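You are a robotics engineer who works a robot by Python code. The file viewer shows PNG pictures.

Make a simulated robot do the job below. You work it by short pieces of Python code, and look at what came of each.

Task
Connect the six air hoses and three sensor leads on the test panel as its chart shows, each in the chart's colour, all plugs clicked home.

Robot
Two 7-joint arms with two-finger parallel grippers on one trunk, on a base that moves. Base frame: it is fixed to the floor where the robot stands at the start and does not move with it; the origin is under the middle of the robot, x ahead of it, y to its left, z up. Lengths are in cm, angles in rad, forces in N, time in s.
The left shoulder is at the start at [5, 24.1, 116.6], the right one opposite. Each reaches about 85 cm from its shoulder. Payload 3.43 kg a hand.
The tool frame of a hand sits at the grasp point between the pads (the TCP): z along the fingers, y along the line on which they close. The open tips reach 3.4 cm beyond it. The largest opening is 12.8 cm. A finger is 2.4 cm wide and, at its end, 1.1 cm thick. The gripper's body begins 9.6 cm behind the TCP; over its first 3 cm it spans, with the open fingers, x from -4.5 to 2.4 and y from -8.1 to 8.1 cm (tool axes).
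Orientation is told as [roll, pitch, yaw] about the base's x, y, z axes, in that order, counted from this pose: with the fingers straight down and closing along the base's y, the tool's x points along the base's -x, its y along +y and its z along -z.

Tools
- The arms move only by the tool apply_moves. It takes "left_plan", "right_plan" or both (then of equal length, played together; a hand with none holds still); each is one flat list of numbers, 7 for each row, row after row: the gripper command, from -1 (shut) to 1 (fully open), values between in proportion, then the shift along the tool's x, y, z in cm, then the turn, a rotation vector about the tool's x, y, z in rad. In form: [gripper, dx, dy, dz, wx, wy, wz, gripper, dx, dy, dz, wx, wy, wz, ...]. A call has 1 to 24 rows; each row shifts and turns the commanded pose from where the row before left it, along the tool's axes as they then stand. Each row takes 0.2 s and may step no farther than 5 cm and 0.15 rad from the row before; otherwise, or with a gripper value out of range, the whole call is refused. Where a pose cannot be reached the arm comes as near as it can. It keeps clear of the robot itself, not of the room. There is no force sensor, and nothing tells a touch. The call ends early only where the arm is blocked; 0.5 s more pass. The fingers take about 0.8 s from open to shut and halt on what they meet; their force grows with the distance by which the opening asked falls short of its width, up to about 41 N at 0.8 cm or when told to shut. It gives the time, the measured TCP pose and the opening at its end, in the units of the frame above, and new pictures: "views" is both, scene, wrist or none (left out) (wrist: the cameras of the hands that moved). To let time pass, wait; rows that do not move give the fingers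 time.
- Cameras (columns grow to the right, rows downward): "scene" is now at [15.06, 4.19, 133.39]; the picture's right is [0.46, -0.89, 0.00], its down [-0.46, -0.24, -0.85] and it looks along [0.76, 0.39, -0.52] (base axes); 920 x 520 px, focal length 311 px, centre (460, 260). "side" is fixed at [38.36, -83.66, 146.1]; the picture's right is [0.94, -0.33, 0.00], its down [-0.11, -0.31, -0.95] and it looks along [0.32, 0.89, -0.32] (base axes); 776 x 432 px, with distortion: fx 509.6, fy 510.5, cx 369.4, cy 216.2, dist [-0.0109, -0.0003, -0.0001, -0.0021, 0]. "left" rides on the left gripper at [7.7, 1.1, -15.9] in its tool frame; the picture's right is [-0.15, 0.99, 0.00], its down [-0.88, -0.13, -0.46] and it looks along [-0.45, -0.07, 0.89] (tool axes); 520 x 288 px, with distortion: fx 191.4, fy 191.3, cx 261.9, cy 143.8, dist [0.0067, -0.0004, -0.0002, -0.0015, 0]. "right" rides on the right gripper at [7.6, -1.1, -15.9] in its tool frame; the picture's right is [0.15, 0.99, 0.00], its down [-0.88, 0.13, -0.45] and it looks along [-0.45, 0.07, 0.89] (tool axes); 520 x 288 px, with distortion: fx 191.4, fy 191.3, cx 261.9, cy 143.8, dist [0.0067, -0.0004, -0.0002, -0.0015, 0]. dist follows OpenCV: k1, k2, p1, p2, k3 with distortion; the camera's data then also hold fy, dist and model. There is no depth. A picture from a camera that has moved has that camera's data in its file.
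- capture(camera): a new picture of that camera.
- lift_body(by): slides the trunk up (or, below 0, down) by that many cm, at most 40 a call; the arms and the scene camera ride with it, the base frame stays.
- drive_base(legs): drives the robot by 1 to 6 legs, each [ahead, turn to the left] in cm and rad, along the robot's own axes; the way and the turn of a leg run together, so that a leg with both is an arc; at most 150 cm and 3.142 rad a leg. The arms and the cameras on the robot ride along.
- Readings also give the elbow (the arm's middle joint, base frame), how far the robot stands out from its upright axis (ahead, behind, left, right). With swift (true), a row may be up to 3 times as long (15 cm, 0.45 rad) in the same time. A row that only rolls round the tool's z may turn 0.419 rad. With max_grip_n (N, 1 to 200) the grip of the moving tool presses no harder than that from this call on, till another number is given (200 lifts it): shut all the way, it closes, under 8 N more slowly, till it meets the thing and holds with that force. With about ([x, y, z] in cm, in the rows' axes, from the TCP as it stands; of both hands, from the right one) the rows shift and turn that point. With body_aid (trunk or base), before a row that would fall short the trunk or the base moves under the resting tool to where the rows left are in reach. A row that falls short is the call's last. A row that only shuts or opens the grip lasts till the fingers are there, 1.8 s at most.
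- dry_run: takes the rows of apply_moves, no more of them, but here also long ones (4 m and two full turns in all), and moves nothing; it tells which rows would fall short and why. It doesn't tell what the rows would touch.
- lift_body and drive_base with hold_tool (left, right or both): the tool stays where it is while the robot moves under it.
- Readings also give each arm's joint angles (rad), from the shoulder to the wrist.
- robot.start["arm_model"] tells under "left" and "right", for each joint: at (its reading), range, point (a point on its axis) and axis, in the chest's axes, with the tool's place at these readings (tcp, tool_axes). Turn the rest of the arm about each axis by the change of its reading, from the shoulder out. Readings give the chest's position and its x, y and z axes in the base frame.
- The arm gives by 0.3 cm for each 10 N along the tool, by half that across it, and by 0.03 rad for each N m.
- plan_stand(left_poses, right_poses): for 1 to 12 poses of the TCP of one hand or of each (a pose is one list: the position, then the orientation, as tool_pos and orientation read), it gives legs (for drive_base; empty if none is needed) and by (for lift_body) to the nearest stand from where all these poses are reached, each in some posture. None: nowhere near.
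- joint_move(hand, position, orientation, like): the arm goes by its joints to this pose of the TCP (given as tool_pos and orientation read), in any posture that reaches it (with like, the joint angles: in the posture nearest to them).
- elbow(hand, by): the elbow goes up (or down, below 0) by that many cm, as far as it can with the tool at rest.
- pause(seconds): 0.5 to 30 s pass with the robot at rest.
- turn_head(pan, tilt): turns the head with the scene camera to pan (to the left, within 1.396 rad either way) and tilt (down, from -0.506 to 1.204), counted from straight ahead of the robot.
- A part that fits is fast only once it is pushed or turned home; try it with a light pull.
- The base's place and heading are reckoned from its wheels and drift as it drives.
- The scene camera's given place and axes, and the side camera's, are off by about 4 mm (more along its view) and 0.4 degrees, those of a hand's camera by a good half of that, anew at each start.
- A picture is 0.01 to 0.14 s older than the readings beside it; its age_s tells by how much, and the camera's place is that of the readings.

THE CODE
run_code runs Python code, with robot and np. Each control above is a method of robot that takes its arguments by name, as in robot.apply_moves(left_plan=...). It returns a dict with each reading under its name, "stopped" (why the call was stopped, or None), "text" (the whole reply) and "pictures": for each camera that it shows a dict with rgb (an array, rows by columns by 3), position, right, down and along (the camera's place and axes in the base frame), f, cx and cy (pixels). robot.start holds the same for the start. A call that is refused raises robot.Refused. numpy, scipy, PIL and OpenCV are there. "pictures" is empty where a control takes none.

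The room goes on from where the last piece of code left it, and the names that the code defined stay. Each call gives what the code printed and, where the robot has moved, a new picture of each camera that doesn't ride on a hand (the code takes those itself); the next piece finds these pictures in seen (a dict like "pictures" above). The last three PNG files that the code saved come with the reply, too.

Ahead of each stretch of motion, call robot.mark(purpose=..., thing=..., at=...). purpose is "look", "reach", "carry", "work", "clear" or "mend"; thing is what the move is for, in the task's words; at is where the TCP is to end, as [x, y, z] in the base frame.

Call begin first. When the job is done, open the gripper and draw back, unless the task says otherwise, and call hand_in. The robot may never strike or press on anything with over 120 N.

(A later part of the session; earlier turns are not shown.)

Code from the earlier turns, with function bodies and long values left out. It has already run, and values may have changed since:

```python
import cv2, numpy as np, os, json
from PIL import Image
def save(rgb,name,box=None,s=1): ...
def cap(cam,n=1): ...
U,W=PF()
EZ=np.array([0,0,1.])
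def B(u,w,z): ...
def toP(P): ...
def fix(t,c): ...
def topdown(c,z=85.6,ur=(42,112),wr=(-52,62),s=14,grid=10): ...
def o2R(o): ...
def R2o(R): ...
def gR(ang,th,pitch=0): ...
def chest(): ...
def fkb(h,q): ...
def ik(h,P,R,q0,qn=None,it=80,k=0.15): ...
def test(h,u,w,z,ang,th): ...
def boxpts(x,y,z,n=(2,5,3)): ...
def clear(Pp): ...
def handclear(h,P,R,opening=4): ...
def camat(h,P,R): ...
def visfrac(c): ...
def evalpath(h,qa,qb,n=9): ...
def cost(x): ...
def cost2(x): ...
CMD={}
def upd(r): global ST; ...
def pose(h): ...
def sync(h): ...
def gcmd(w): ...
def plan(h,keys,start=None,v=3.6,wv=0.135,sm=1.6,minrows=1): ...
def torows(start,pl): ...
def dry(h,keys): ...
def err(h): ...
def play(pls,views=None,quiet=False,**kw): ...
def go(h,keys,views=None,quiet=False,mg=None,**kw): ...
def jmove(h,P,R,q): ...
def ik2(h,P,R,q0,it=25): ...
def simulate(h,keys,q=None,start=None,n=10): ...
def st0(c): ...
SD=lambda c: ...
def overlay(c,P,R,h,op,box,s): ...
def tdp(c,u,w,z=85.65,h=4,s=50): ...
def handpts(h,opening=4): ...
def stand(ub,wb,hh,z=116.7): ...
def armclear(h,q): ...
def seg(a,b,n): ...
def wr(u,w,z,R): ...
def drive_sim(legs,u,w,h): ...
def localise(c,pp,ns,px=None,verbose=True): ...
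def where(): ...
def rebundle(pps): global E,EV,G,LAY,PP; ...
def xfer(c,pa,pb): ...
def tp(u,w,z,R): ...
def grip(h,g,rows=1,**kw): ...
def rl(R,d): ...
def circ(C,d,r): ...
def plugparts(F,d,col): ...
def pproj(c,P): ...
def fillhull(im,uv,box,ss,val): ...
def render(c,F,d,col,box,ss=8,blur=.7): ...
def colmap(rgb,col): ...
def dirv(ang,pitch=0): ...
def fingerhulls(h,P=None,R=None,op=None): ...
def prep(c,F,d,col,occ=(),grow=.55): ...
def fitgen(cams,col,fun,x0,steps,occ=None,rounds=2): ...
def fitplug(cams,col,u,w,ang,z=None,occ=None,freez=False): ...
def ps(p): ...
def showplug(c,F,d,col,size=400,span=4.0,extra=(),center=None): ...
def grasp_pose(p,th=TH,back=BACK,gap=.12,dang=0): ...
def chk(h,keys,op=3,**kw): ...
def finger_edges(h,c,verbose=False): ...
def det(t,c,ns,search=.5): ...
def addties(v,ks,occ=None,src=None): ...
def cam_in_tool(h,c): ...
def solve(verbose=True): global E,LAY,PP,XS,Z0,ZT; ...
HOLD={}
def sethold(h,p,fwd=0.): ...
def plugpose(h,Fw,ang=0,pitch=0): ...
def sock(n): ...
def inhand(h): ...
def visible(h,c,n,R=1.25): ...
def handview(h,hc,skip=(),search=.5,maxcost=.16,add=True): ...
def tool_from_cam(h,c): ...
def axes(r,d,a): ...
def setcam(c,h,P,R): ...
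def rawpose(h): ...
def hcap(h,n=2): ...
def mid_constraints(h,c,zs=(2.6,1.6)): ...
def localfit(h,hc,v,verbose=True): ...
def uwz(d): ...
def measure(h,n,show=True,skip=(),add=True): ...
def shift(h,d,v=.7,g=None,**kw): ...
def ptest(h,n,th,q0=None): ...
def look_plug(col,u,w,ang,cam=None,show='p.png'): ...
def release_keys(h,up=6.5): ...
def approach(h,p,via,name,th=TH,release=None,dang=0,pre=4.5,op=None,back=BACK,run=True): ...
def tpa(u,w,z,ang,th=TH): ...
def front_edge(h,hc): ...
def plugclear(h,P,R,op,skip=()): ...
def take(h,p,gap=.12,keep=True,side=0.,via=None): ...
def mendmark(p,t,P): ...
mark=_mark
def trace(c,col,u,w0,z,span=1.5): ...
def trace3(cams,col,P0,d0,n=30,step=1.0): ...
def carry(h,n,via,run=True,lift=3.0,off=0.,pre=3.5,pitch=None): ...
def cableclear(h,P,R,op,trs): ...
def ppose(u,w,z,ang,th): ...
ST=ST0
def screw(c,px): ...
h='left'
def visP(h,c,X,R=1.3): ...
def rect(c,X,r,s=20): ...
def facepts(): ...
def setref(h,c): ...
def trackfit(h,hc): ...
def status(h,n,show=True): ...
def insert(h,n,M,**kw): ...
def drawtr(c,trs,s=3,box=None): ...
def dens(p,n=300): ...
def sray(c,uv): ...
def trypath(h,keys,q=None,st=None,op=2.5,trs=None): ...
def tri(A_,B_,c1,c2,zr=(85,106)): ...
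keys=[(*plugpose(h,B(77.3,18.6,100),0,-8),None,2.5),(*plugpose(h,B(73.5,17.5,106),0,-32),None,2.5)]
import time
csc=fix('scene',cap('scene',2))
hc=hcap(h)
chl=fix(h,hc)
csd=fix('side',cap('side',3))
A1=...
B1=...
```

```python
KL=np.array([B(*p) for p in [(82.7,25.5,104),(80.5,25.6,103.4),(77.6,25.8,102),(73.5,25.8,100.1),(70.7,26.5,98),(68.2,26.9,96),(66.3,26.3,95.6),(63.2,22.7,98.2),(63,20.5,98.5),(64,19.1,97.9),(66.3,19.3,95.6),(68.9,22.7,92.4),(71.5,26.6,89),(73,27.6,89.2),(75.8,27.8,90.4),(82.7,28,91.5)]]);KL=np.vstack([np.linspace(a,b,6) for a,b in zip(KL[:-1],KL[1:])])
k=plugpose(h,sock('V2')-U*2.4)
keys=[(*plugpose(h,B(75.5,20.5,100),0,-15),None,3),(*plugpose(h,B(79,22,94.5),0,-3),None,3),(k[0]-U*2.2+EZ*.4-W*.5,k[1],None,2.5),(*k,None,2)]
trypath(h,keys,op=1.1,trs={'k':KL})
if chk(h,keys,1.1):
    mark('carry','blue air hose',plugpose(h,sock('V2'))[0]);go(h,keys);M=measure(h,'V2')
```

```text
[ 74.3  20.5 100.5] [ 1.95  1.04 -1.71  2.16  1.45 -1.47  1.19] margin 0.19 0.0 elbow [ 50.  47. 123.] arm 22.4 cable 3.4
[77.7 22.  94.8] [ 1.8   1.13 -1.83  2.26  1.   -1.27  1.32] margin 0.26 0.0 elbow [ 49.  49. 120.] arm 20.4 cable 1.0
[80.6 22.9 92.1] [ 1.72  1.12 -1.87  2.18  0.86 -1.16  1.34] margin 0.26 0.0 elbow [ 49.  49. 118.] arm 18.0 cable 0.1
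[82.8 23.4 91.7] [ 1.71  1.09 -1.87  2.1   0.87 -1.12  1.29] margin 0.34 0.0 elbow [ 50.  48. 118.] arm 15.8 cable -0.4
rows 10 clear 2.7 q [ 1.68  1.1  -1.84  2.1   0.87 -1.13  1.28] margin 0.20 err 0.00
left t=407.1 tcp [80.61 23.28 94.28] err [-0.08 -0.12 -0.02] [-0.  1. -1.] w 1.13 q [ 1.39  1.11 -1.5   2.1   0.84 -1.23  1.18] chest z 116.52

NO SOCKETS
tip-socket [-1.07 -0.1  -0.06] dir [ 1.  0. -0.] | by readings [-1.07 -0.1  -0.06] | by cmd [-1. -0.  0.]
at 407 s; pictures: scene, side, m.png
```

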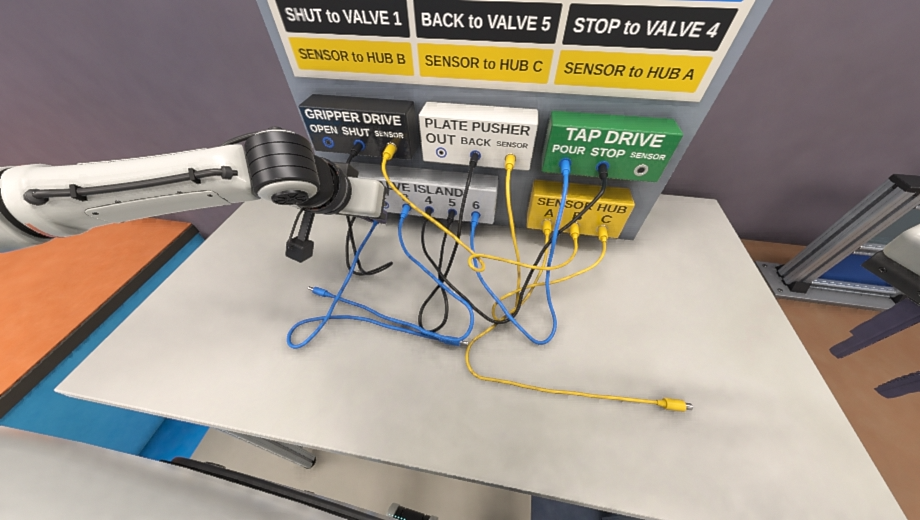

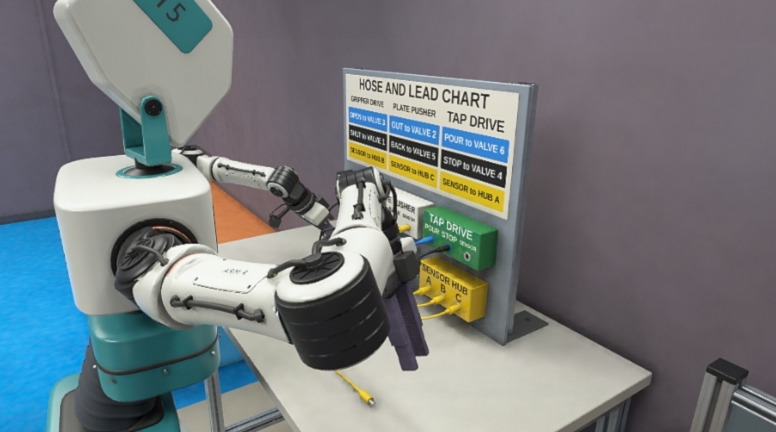

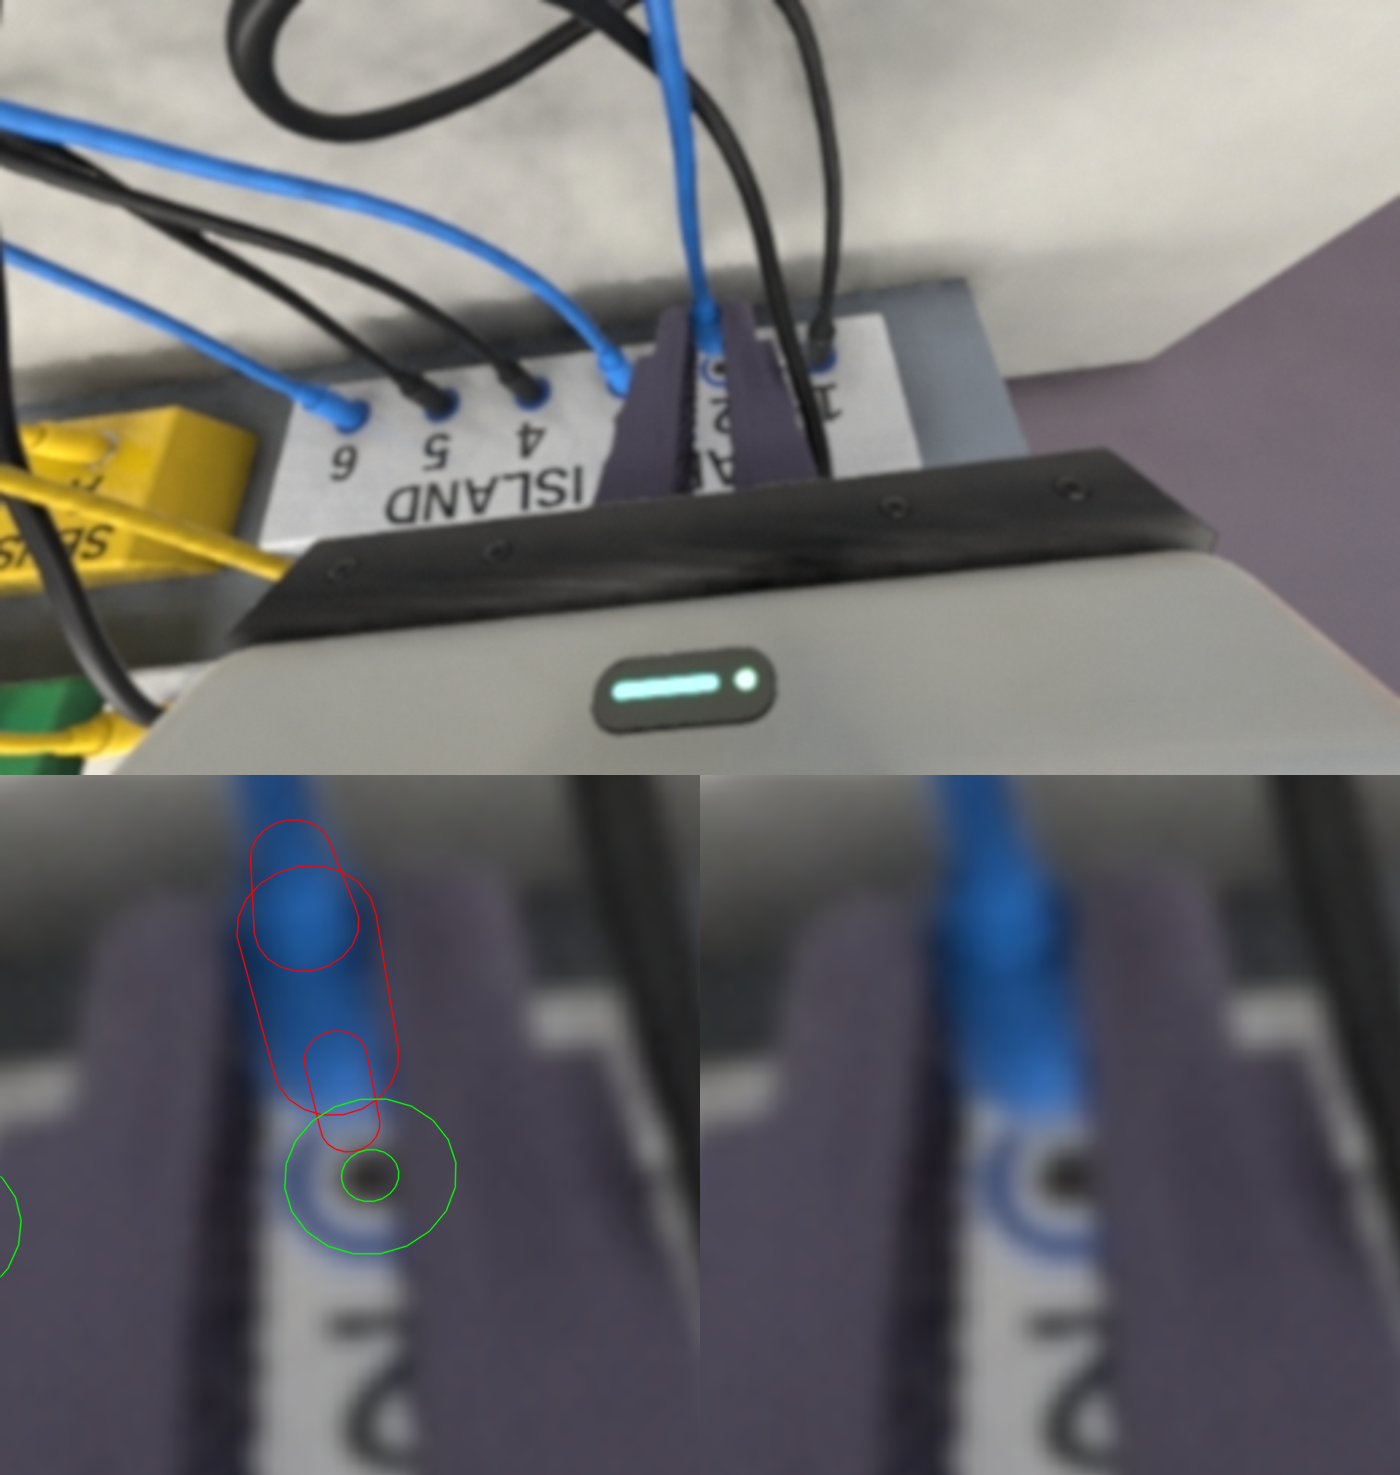

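```python
ok=insert(h,'V2',M,dz=-.02)
```

```text
ref patches 5

tracked 3 median px 0.01 F-socket seen [ 0.26  0.04 -0.07] read [ 0.21 -0.   -0.07] cmd [0.97 0.1  0.04] rot err [-1. 19. -1.]

tracked 3 median px 0.01 F-socket seen [ 0.24  0.05 -0.08] read [ 0.2   0.02 -0.1 ] cmd [-0.04  0.1   0.04] rot err [-2.  6. -2.]
V2 HOME AND HOLDS width 1.13
at 410 s; pictures: scene, side, i.png
```

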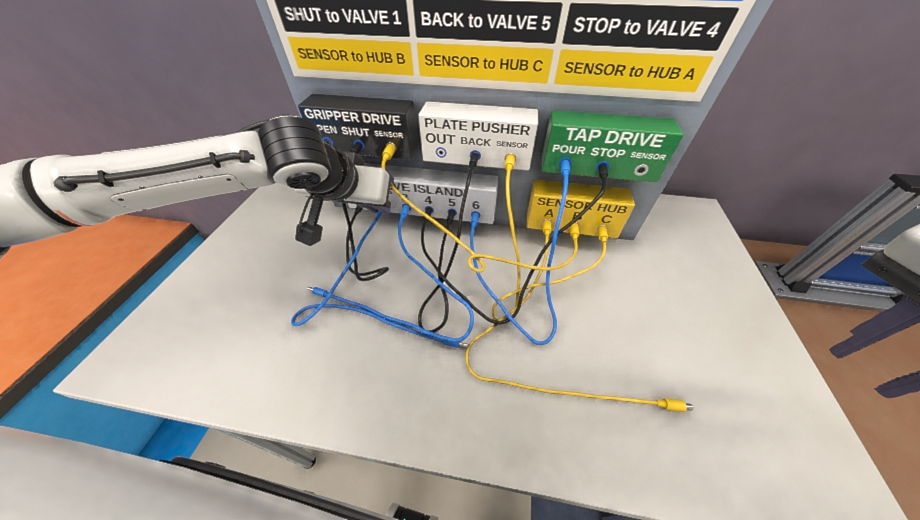

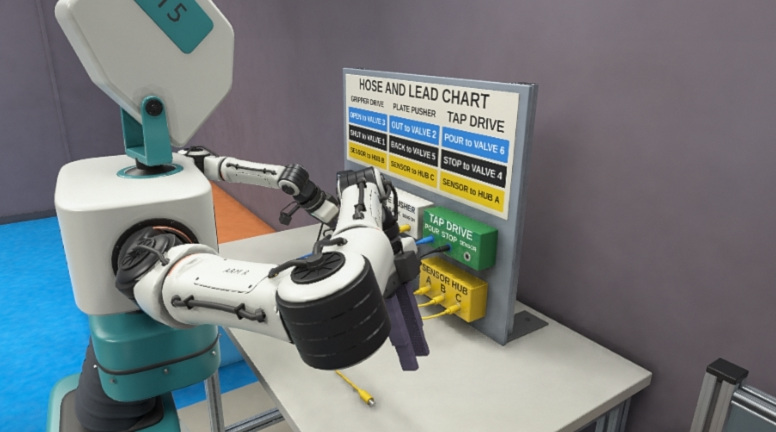

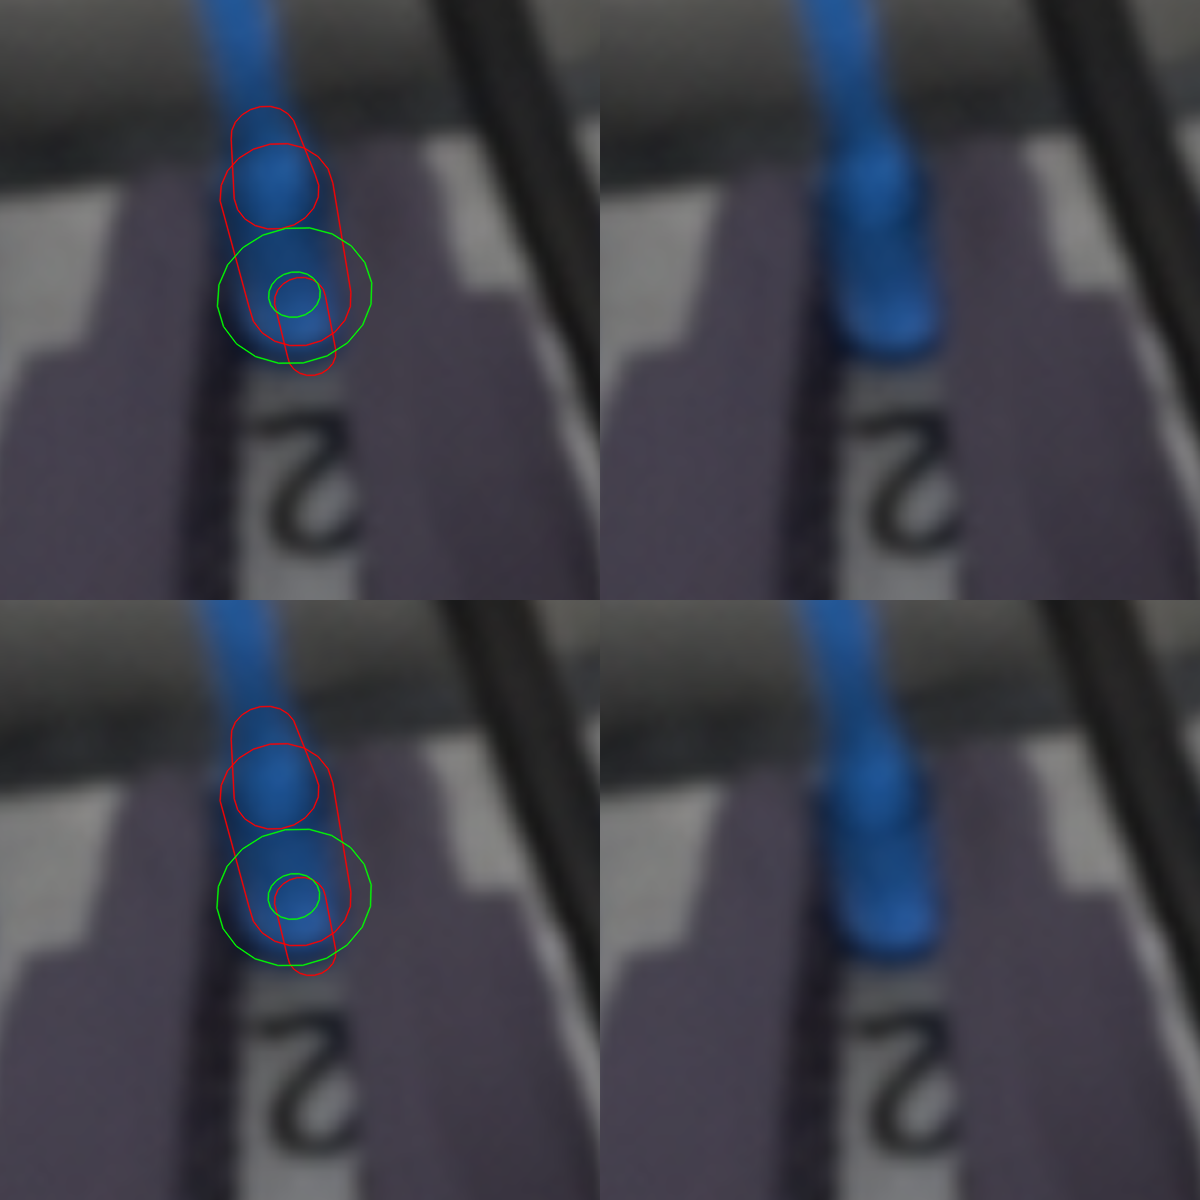

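```python
shift(h,-U*.12-EZ*.12-W*.05,.8,quiet=True);s2=status(h,'V2');save(s2['im'],'i.png')
csc=fix('scene',cap('scene',3));save(csc['rgb'],'a.png',(270,230,520,400),6)
```

```text
tracked 3 median px 0.01 F-socket seen [ 0.22  0.06 -0.06] read [ 0.2   0.05 -0.11] cmd [-0.16  0.05 -0.08] rot err [-3.  2. -2.]
at 410 s; pictures: scene, side, i.png, a.png
```

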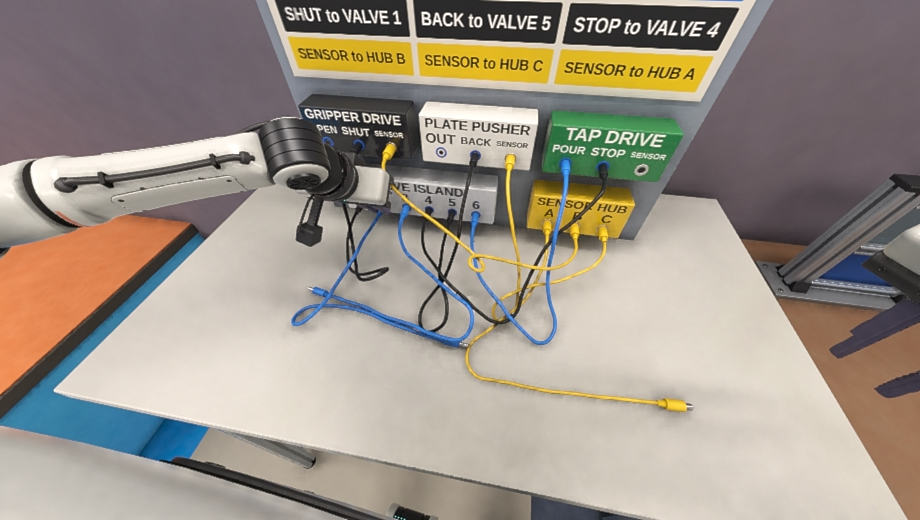

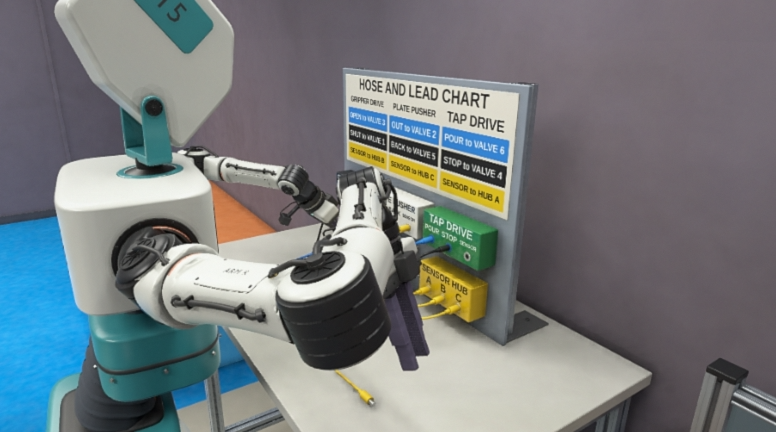

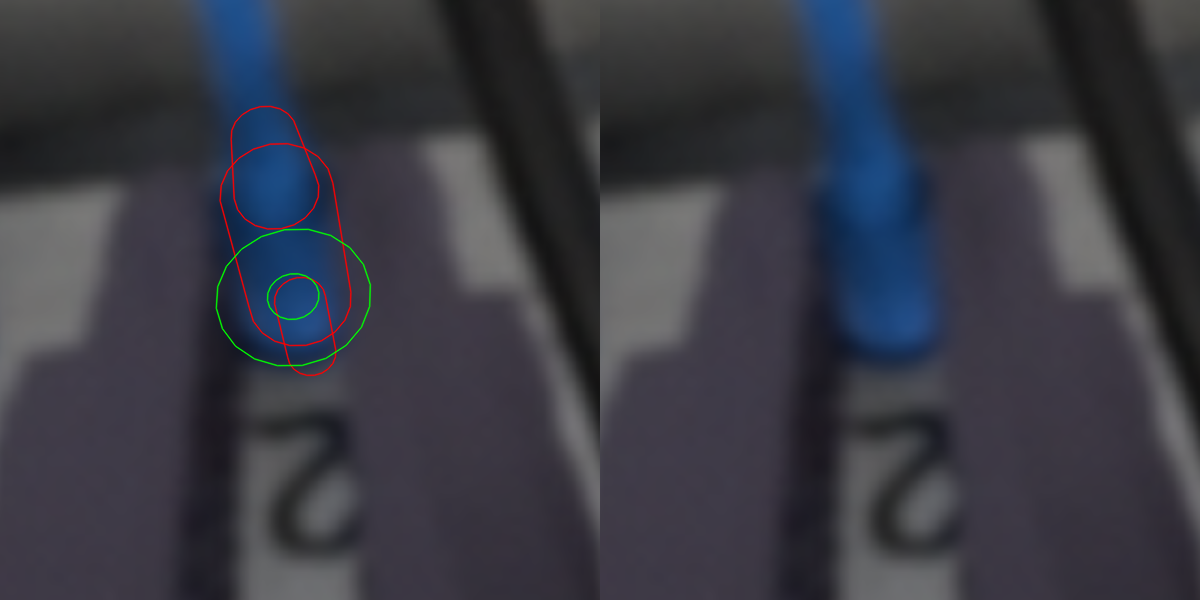

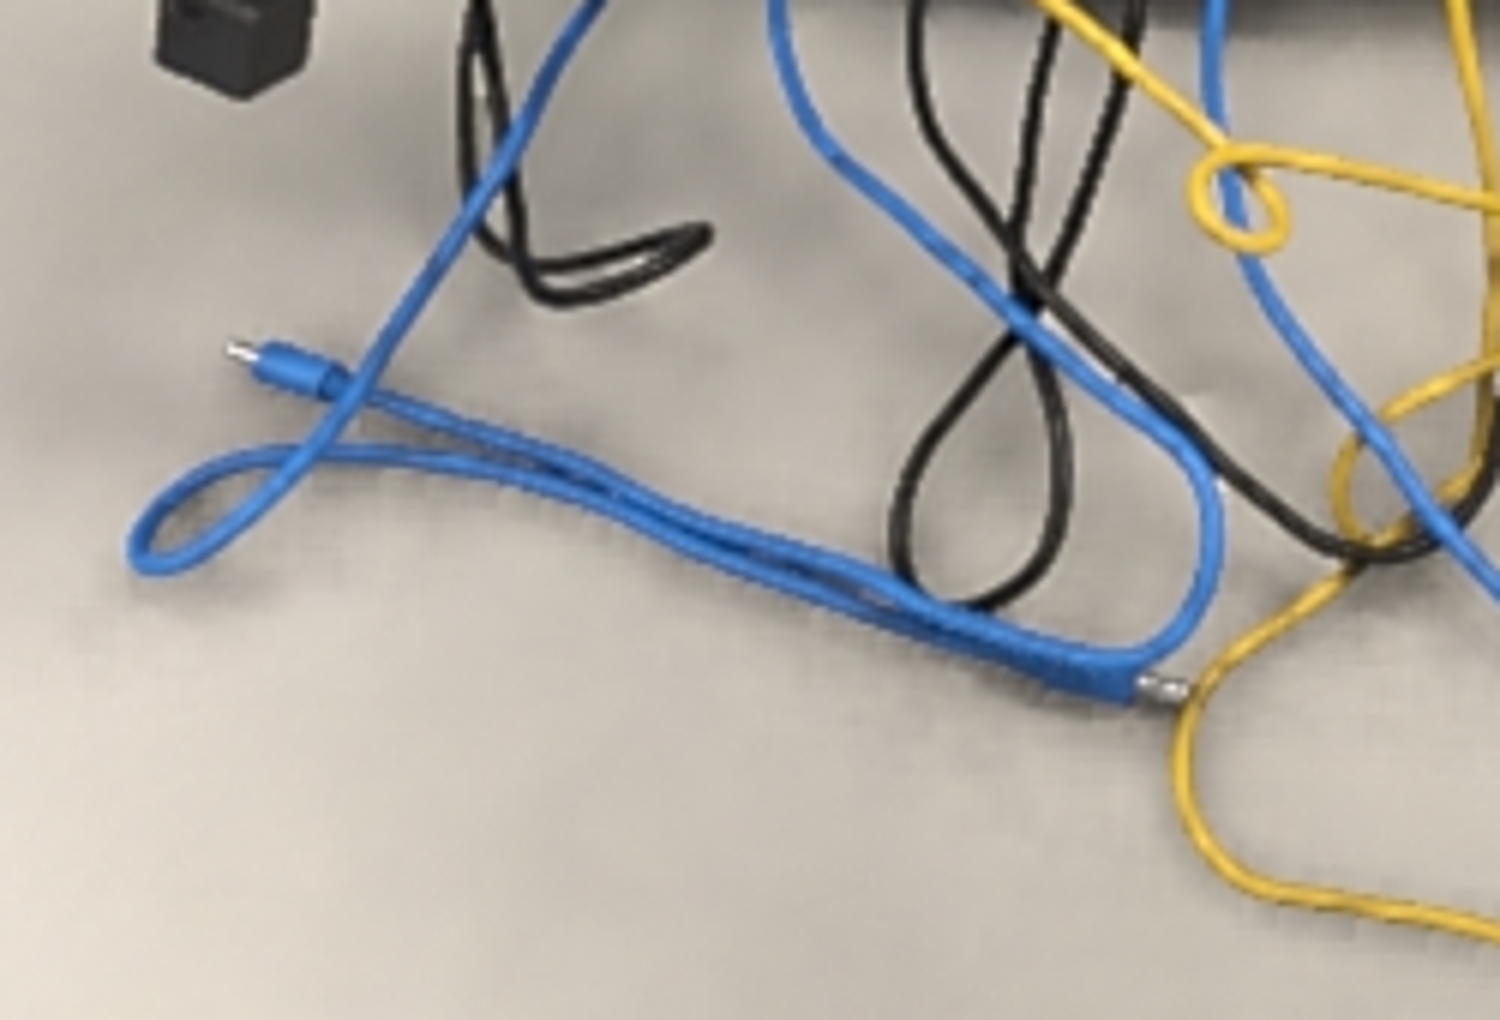

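```python
save(topdown(csc,ur=(50,85),wr=(-10,45),s=30,grid=5),'t.png')
pM=fitplug([csc],'b',67,31,100);pL=fitplug([csc],'b',62.3,5.5,-100);print(ps(pM));print(ps(pL))
save(np.hstack([showplug(csc,p['F'],p['d'],'b',500,5) for p in (pM,pL)]),'p.png')
via=[tpa(75.5,22.3,104.5,0,33),tpa(72,28,106,35,22),tpa(68,32,99,78,20)]
for dang in (0,-12):
    Pg,Rg=grasp_pose(pM,20,1.45,dang=dang)
    keys=release_keys(h)+[(k_[0],k_[1],None) for k_ in via]+[(Pg-4.5*Rg[:,2],Rg,None),(Pg,Rg,None)]
    trypath(h,keys,op=2.8,trs={'k':KL});print(chk(h,keys,2.8))
```

```text
b u=67.96 w=29.99 z=85.49 ang=80.5 score=0.836
b u=62.60 w=5.27 z=85.49 ang=-97.4 score=0.883
[84.1 23.4 93.1] [ 1.41  1.09 -1.47  2.05  0.88 -1.24  1.13] margin 0.46 0.0 elbow [ 50.  48. 114.] arm 14.7 cable -1.2
[81.  23.4 96.6] [ 1.48  1.15 -1.42  2.17  0.96 -1.34  1.15] margin 0.34 0.0 elbow [ 49.  49. 115.] arm 18.6 cable -1.2
[ 75.5  22.3 104.5] [ 1.7   1.12 -1.31  2.22  1.31 -1.6   1.14] margin 0.29 0.0 elbow [ 49.  49. 119.] arm 25.6 cable -1.2
[ 72.  28. 106.] [ 2.25  1.04 -1.87  2.06  1.62 -1.71  1.64] margin 0.29 0.0 elbow [ 48.  47. 127.] arm 22.8 cable 3.0
[68. 32. 99.] [ 2.31  1.   -2.19  2.06  1.67 -1.68  2.36] margin 0.31 0.0 elbow [ 48.  47. 128.] arm 19.7 cable 3.0
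[67.7 28.2 89.6] [ 1.99  0.9  -2.12  2.08  1.51 -1.56  2.6 ] margin 0.34 0.0 elbow [ 53.  45. 124.] arm 15.9 cable -1.2
[67.9 29.7 85.4] [ 1.86  0.94 -2.12  2.06  1.38 -1.51  2.59] margin 0.4 0.0 elbow [ 53.  45. 121.] arm 15.1 cable -0.8
rows 22 clear 0.8 q [ 1.86  0.94 -2.12  2.06  1.38 -1.51  2.59] margin 0.27 err 0.00
True
[84.1 23.4 93.1] [ 1.41  1.09 -1.47  2.05  0.88 -1.24  1.13] margin 0.46 0.0 elbow [ 50.  48. 114.] arm 14.7 cable -1.2
[81.  23.4 96.6] [ 1.48  1.15 -1.42  2.17  0.96 -1.34  1.15] margin 0.34 0.0 elbow [ 49.  49. 115.] arm 18.6 cable -1.2
[ 75.5  22.3 104.5] [ 1.7   1.12 -1.31  2.22  1.31 -1.6   1.14] margin 0.29 0.0 elbow [ 49.  49. 119.] arm 25.6 cable -1.2
[ 72.  28. 106.] [ 2.25  1.04 -1.87  2.06  1.62 -1.71  1.64] margin 0.29 0.0 elbow [ 48.  47. 127.] arm 22.8 cable 3.0
[68. 32. 99.] [ 2.31  1.   -2.19  2.06  1.67 -1.68  2.36] margin 0.31 0.0 elbow [ 48.  47. 128.] arm 19.7 cable 3.0
[67.4 28.3 89.6] [ 2.    0.96 -2.12  2.17  1.43 -1.54  2.44] margin 0.35 0.0 elbow [ 52.  46. 124.] arm 18.0 cable -1.2
[67.9 29.7 85.4] [ 1.86  0.99 -2.12  2.13  1.3  -1.49  2.42] margin 0.35 0.0 elbow [ 52.  46. 121.] arm 17.0 cable -0.6
rows 22 clear 0.8 q [ 1.86  0.99 -2.12  2.13  1.3  -1.49  2.42] margin 0.27 err 0.00
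True
at 410 s; pictures: scene, side, t.png, p.png
```

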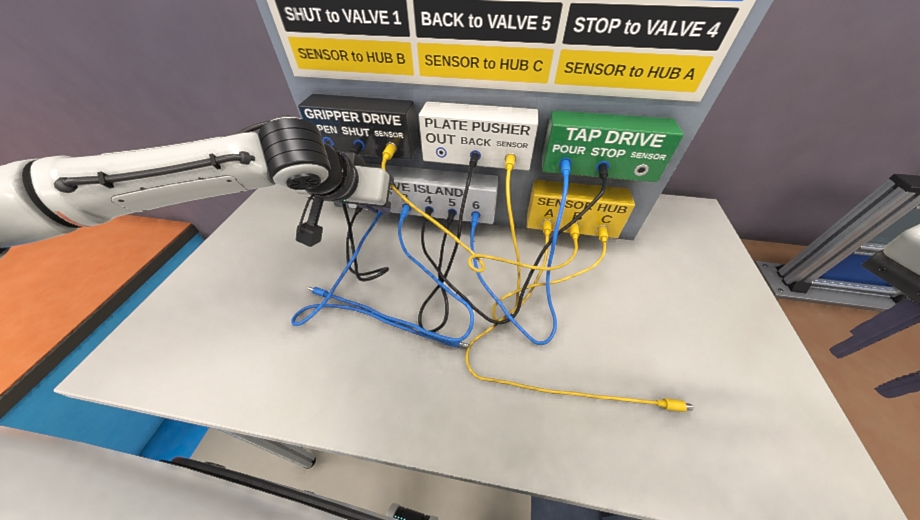

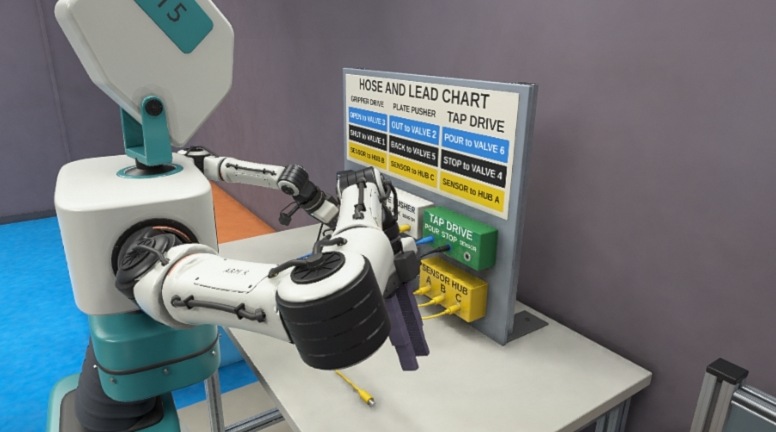

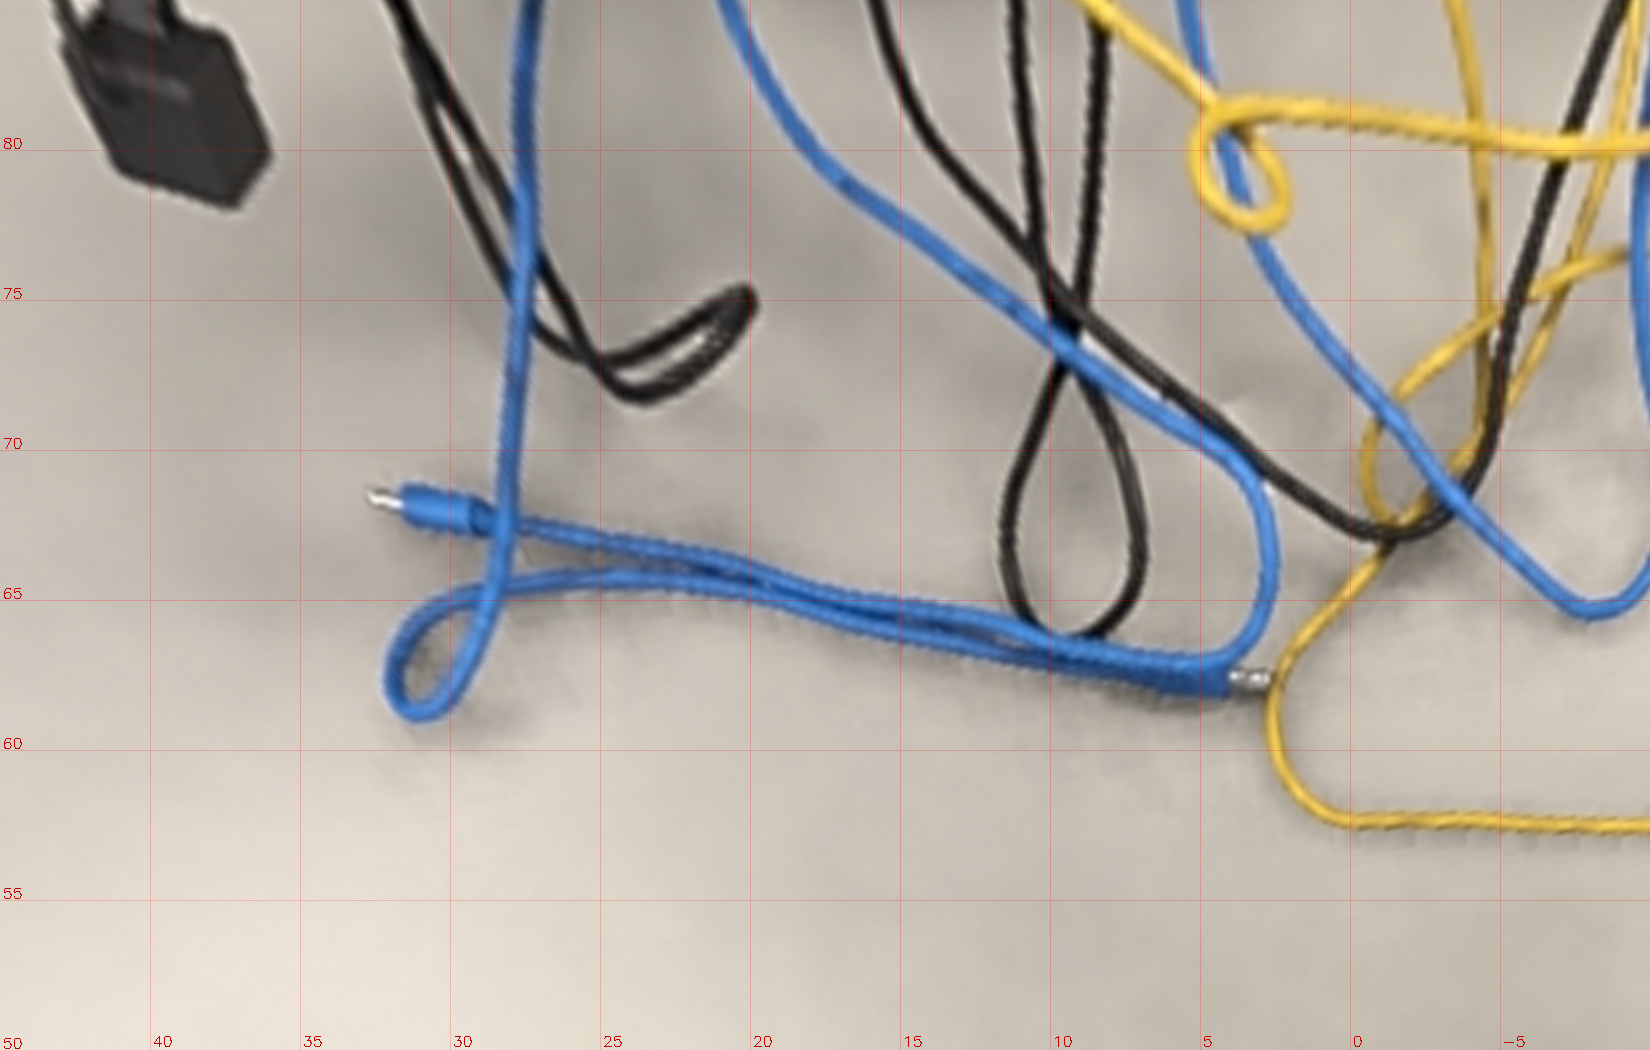

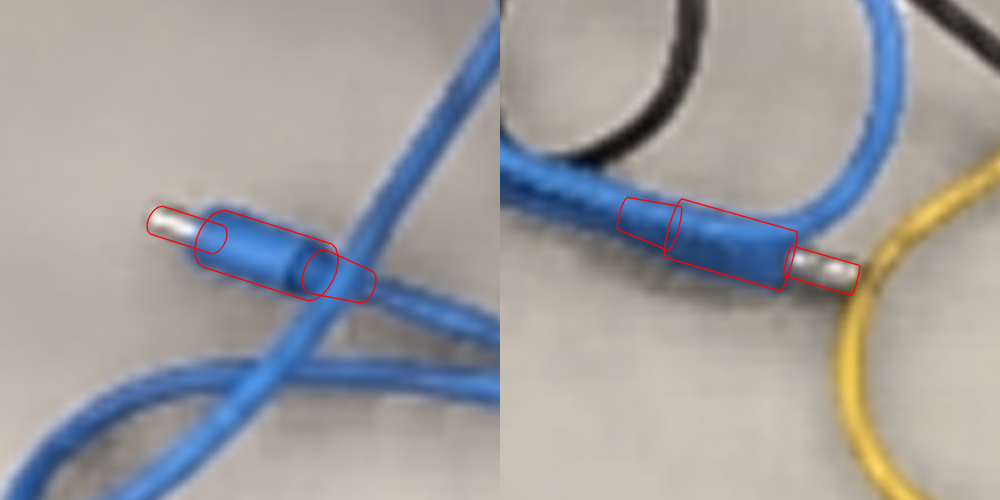

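```python
via=[tpa(75.5,22.3,104.5,0,33),tpa(72,29,106.5,35,22),tpa(69.5,35,100,72,20),tpa(69,33.5,92,80,20)]
op=2.5;g=gcmd(op);Pg,Rg=grasp_pose(pM,20,1.45);Ppre=Pg-3.8*Rg[:,2]+pM['d']*1.2
keys=release_keys(h)+[(k_[0],k_[1],g) for k_ in via]+[(Ppre,Rg,g,2.5)]
trypath(h,keys,op=2.5,trs={'k':KL})
if chk(h,keys,op):
    mark('clear','blue air hose',keys[1][0]);grip(h,g,quiet=True)
    mark('reach','blue air hose',Pg);go(h,keys)
    csc=fix('scene',cap('scene',2));p1=fitplug([csc],'b',pM['u'],pM['w'],pM['ang'])
    hc=hcap(h);c=fix(h,hc);q1=fitplug([c],'b',pM['u'],pM['w'],pM['ang'],occ=[fingerhulls(h)])
    print(ps(p1),ps(q1),sep='\n')
    big=np.array(Image.fromarray(hc['rgb']).resize((1300,720),Image.BICUBIC))
    save(np.vstack([big,np.hstack([showplug(csc,p1['F'],p1['d'],'b',650,4.5),showplug(c,q1['F'],q1['d'],'b',650,4.5)])]),'p.png')
```

```text
[84.1 23.4 93.1] [ 1.41  1.09 -1.47  2.05  0.88 -1.24  1.13] margin 0.46 0.0 elbow [ 50.  48. 114.] arm 14.7 cable -1.1
[81.  23.4 96.6] [ 1.48  1.15 -1.42  2.17  0.96 -1.34  1.15] margin 0.34 0.0 elbow [ 49.  49. 115.] arm 18.6 cable -1.1
[ 75.5  22.3 104.5] [ 1.7   1.12 -1.31  2.22  1.31 -1.6   1.14] margin 0.29 0.0 elbow [ 49.  49. 119.] arm 25.6 cable -1.1
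[ 72.   29.  106.5] [ 2.26  1.06 -1.87  2.05  1.62 -1.72  1.6 ] margin 0.28 0.0 elbow [ 47.  48. 127.] arm 22.8 cable 3.0
[ 69.5  35.  100. ] [ 2.33  1.08 -2.19  2.02  1.61 -1.69  2.14] margin 0.3 0.0 elbow [ 46.  48. 127.] arm 19.8 cable 4.6
[69.  33.5 92. ] [ 2.07  1.05 -2.14  2.04  1.49 -1.6   2.4 ] margin 0.32 0.0 elbow [ 49.  48. 124.] arm 15.3 cable 2.4
[67.9 29.6 89. ] [ 1.96  0.95 -2.12  2.08  1.47 -1.56  2.56] margin 0.41 0.0 elbow [ 52.  46. 123.] arm 15.5 cable -1.2
rows 21 clear 0.8 q [ 1.96  0.95 -2.12  2.08  1.47 -1.56  2.56] margin 0.25 err 0.00
left t=416.0 tcp [67.84 28.6  92.25] err [0.13 0.1  0.07] [-1.  0.  4.] w 2.51 q [ 1.58  1.02 -1.66  2.07  1.33 -1.78  2.52] chest z 116.71
b u=68.30 w=31.03 z=85.49 ang=76.6 score=0.771
b u=68.16 w=30.47 z=85.49 ang=78.8 score=0.637
at 416 s; pictures: scene, side, p.png
```

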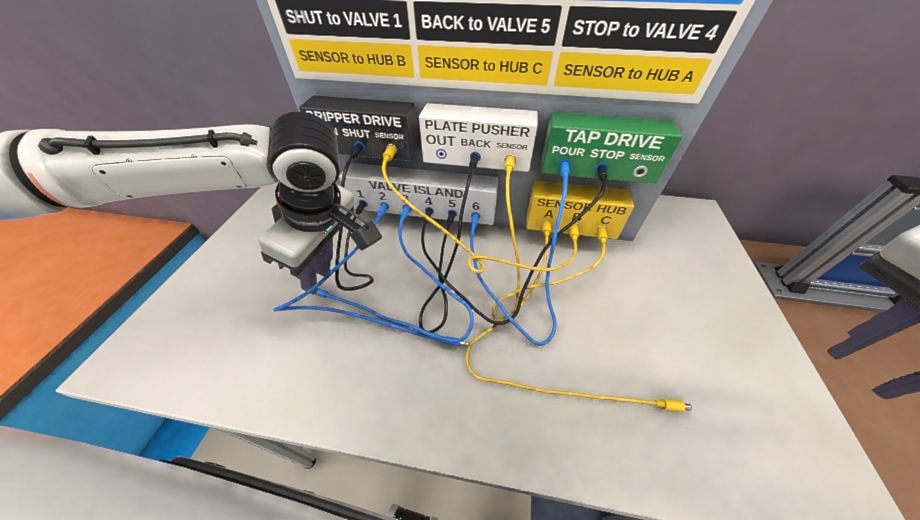

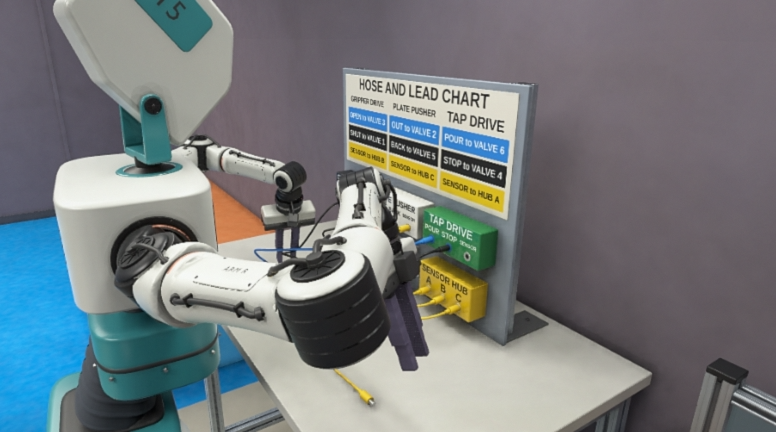

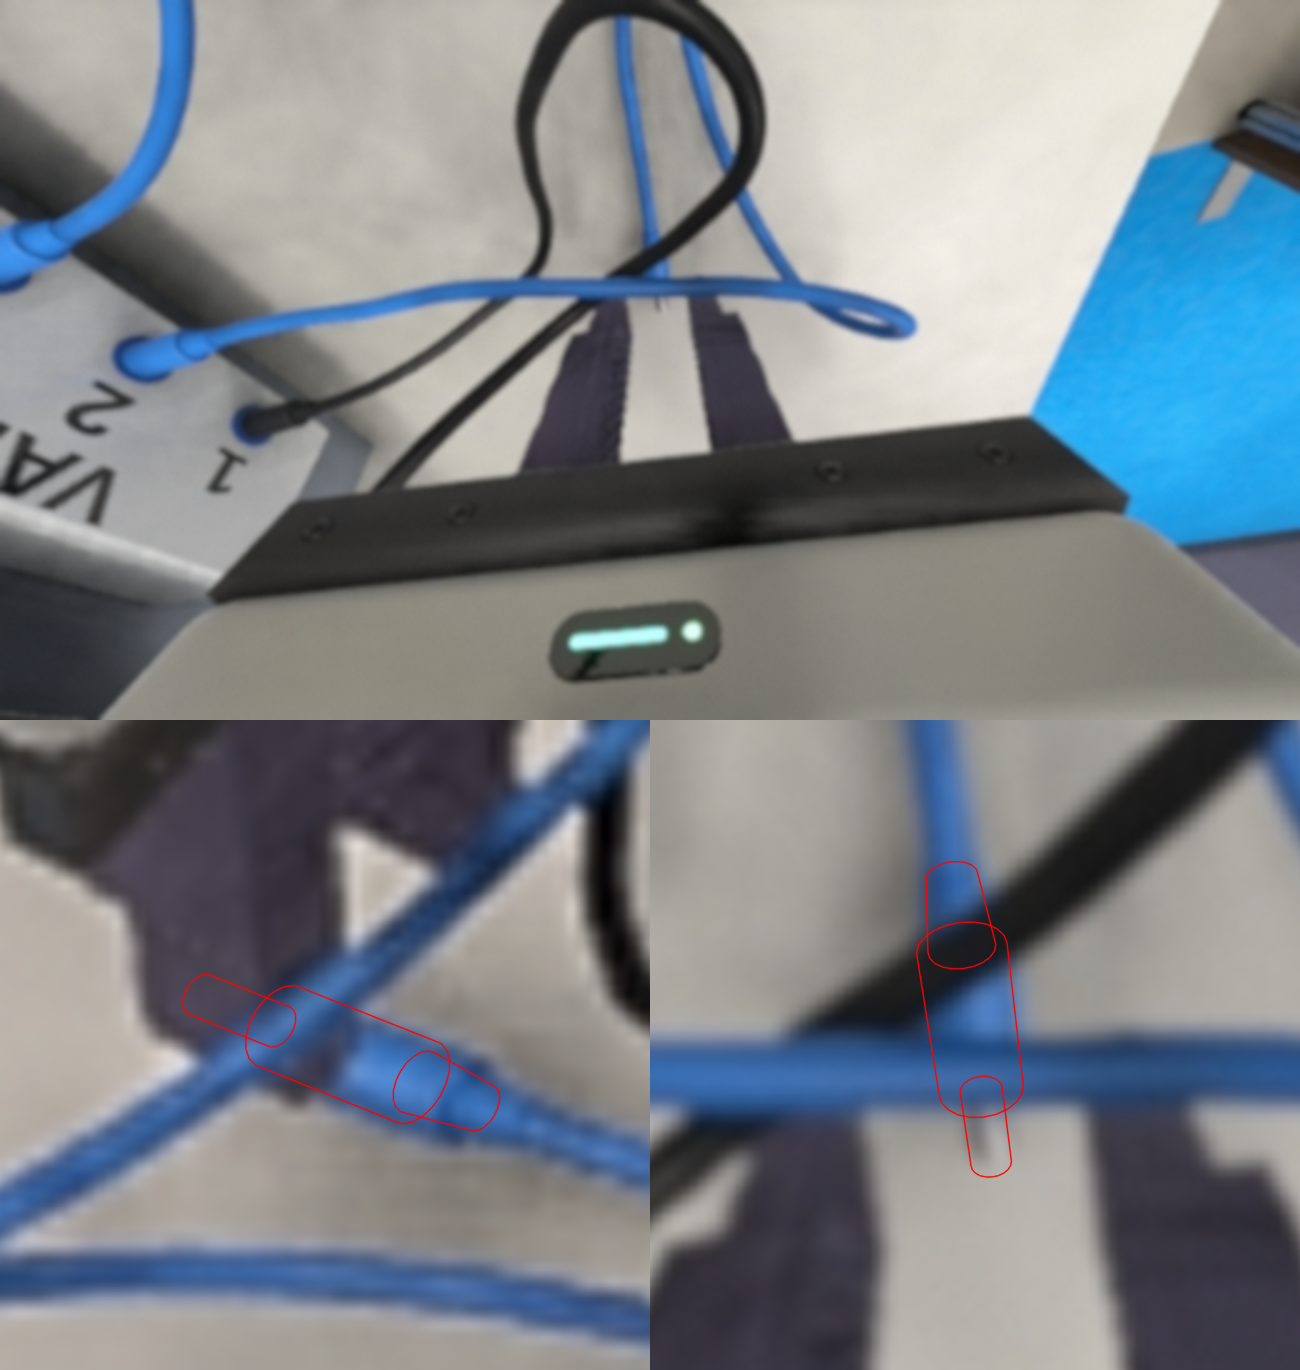

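```python
TV2=trace3([csc,c],'b',sock('V2')-U*3.6,-U,n=26);print(toP(TV2).round(1).tolist())
save(np.hstack([drawtr(csc,{'a':TV2},6,(260,190,400,330))[:800],drawtr(c,{'a':TV2},4,(30,0,400,210))[:800]]),'a.png')
pb=dict(pM);pb['ang']=79.5;pb['d']=dirv(79.5);pb['F']=B(68.05,30.1,85.49)+pb['d']*1.2;pb.update(th=20,dang=0,back=1.45,name='blue air hose')
Pg,Rg=grasp_pose(pb,20,1.45)
for t in (0,.25,.5,.75,1): print(cableclear(h,CMD[h][0]*(1-t)+Pg*t,Rg,2.5,{'v2':TV2}))
```

```text
[[82.9, 23.4, 91.5], [81.9, 23.4, 91.6], [81.0, 23.2, 92.0], [80.3, 22.9, 92.6], [79.7, 22.5, 93.3], [79.1, 22.1, 94.0], [78.5, 21.7, 94.7], [78.1, 21.2, 95.4], [77.8, 20.7, 96.3], [77.3, 20.3, 97.0], [76.5, 19.9, 97.6], [75.7, 19.7, 98.1], [74.9, 19.4, 98.6], [74.1, 19.1, 99.1], [73.2, 18.9, 99.6], [72.4, 18.6, 100.1], [71.6, 18.4, 100.6], [70.8, 18.2, 101.1], [69.9, 18.0, 101.7], [69.1, 17.8, 102.2], [68.3, 17.5, 102.7], [67.5, 17.2, 103.2], [66.6, 17.0, 103.6], [65.8, 16.7, 104.1], [64.8, 16.7, 104.3], [63.8, 16.9, 104.5], [62.9, 17.2, 104.5]]
{'v2': -0.7}
{'v2': -0.9}
{'v2': -0.7}
{'v2': -0.4}
{'v2': -0.2}
at 416 s; pictures: none, as the robot has not moved
```

```python
save(csc['rgb'],'a.png',(260,190,400,330),8)
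B1=dens(np.array([(215,340),(300,318),(420,295),(520,287),(640,286),(760,290),(850,302),(910,325)])/2.5,900)
pts=np.array([(650,730),(560,800),(460,880),(360,965),(290,1020),(150,1130),(0,1230)],float)
# crop of p.png: 650 px for +-4.5 cm about the fitted plug
```

```text
at 416 s; pictures: a.png
```

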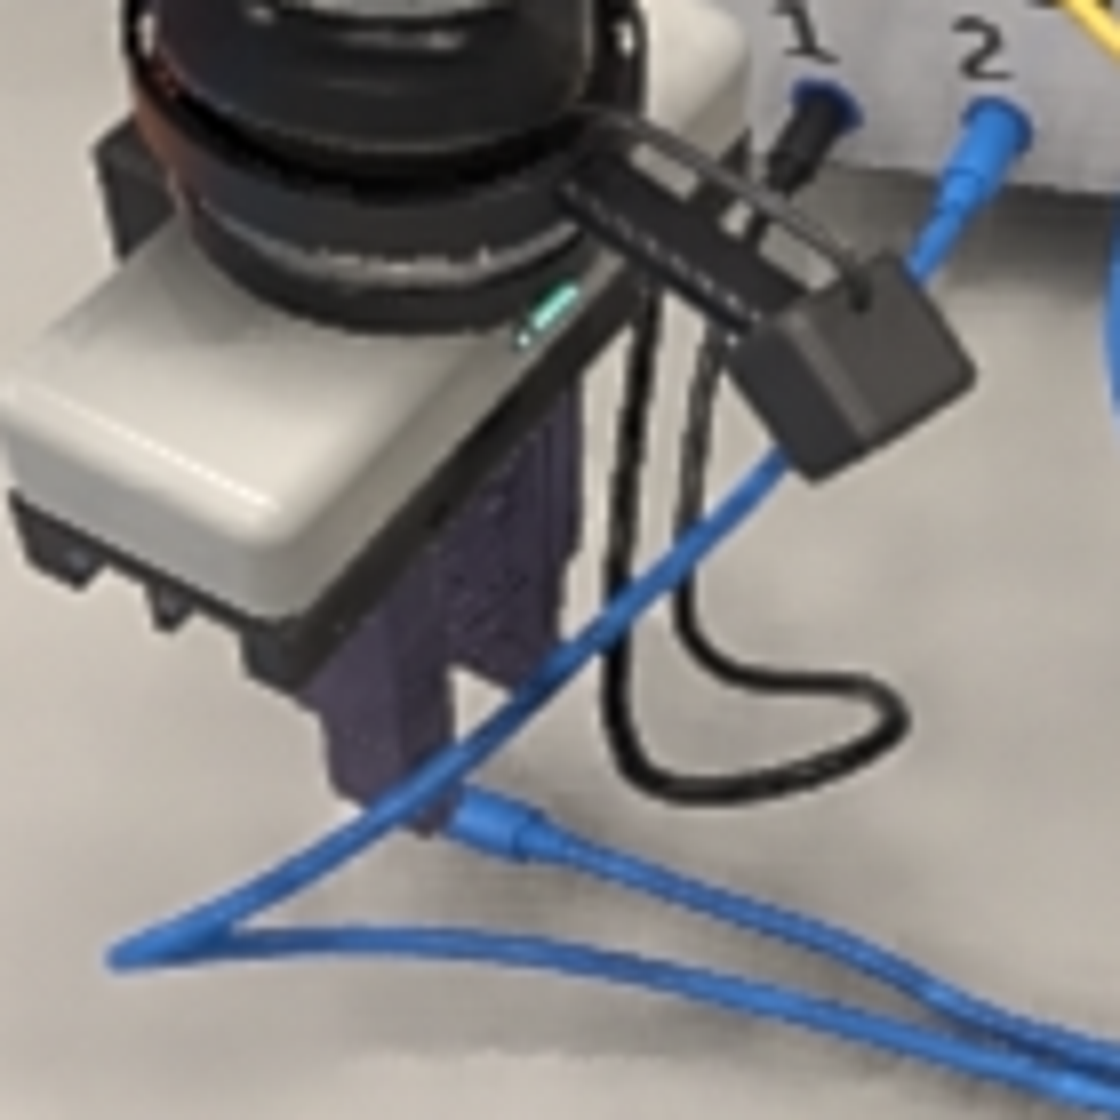

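```python
A1=np.array([(935,250),(775,468),(690,548),(610,625),(530,695),(450,765),(350,838),(250,895),(150,945)])/8+[260,190]
tri(A1,B1,csc,c)
```

```text
[[86.9, 26.3, 86.6], [86.4, 26.0, 87.0], [86.2, 25.9, 87.2], [86.0, 25.8, 87.4], [85.8, 25.7, 87.6], [85.6, 25.5, 87.8], [85.4, 25.5, 88.0], [85.2, 25.3, 88.2], [85.0, 25.2, 88.4], [84.8, 25.1, 88.6], [84.6, 25.0, 88.8], [84.5, 24.9, 88.9], [83.9, 24.6, 89.4]]
[[74.9, 24.8, 90.8], [74.7, 24.6, 91.0], [74.5, 24.5, 91.2], [74.4, 24.4, 91.4], [74.2, 24.3, 91.6], [74.0, 24.2, 91.8]]
[[69.7, 23.6, 94.0], [69.7, 23.5, 94.1]]
[[68.1, 24.8, 93.3]]
[[66.0, 25.4, 93.5], [65.9, 25.3, 93.6]]
[[64.4, 26.3, 93.2], [64.3, 26.2, 93.3]]
[[62.2, 27.0, 93.7]]
[[60.7, 28.0, 93.9]]
[[59.5, 29.3, 93.8]]
at 416 s; pictures: none, as the robot has not moved
```

```python
print(take(h,pb,gap=.1,side=-.2),ST['left_width'],HOLD[h])
```

```text
height error before closing 0.09
left t=418.1 tcp [68.07 28.69 88.63] err [0.08 0.01 0.04] [-1.  0.  3.] w 1.17 q [ 1.51  1.01 -1.69  2.05  1.25 -1.71  2.51] chest z 116.73
hold [-1.39  0.    3.85] front edge -0.11 height error 0.11
True 1.17 {'F': array([-1.31,  0.  ,  3.82]), 'd': array([-0.94,  0.  ,  0.34]), 'col': 'b', 'th': np.float64(20.0), 'name': 'blue air hose'}
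at 418 s; pictures: scene, side, g.png
```

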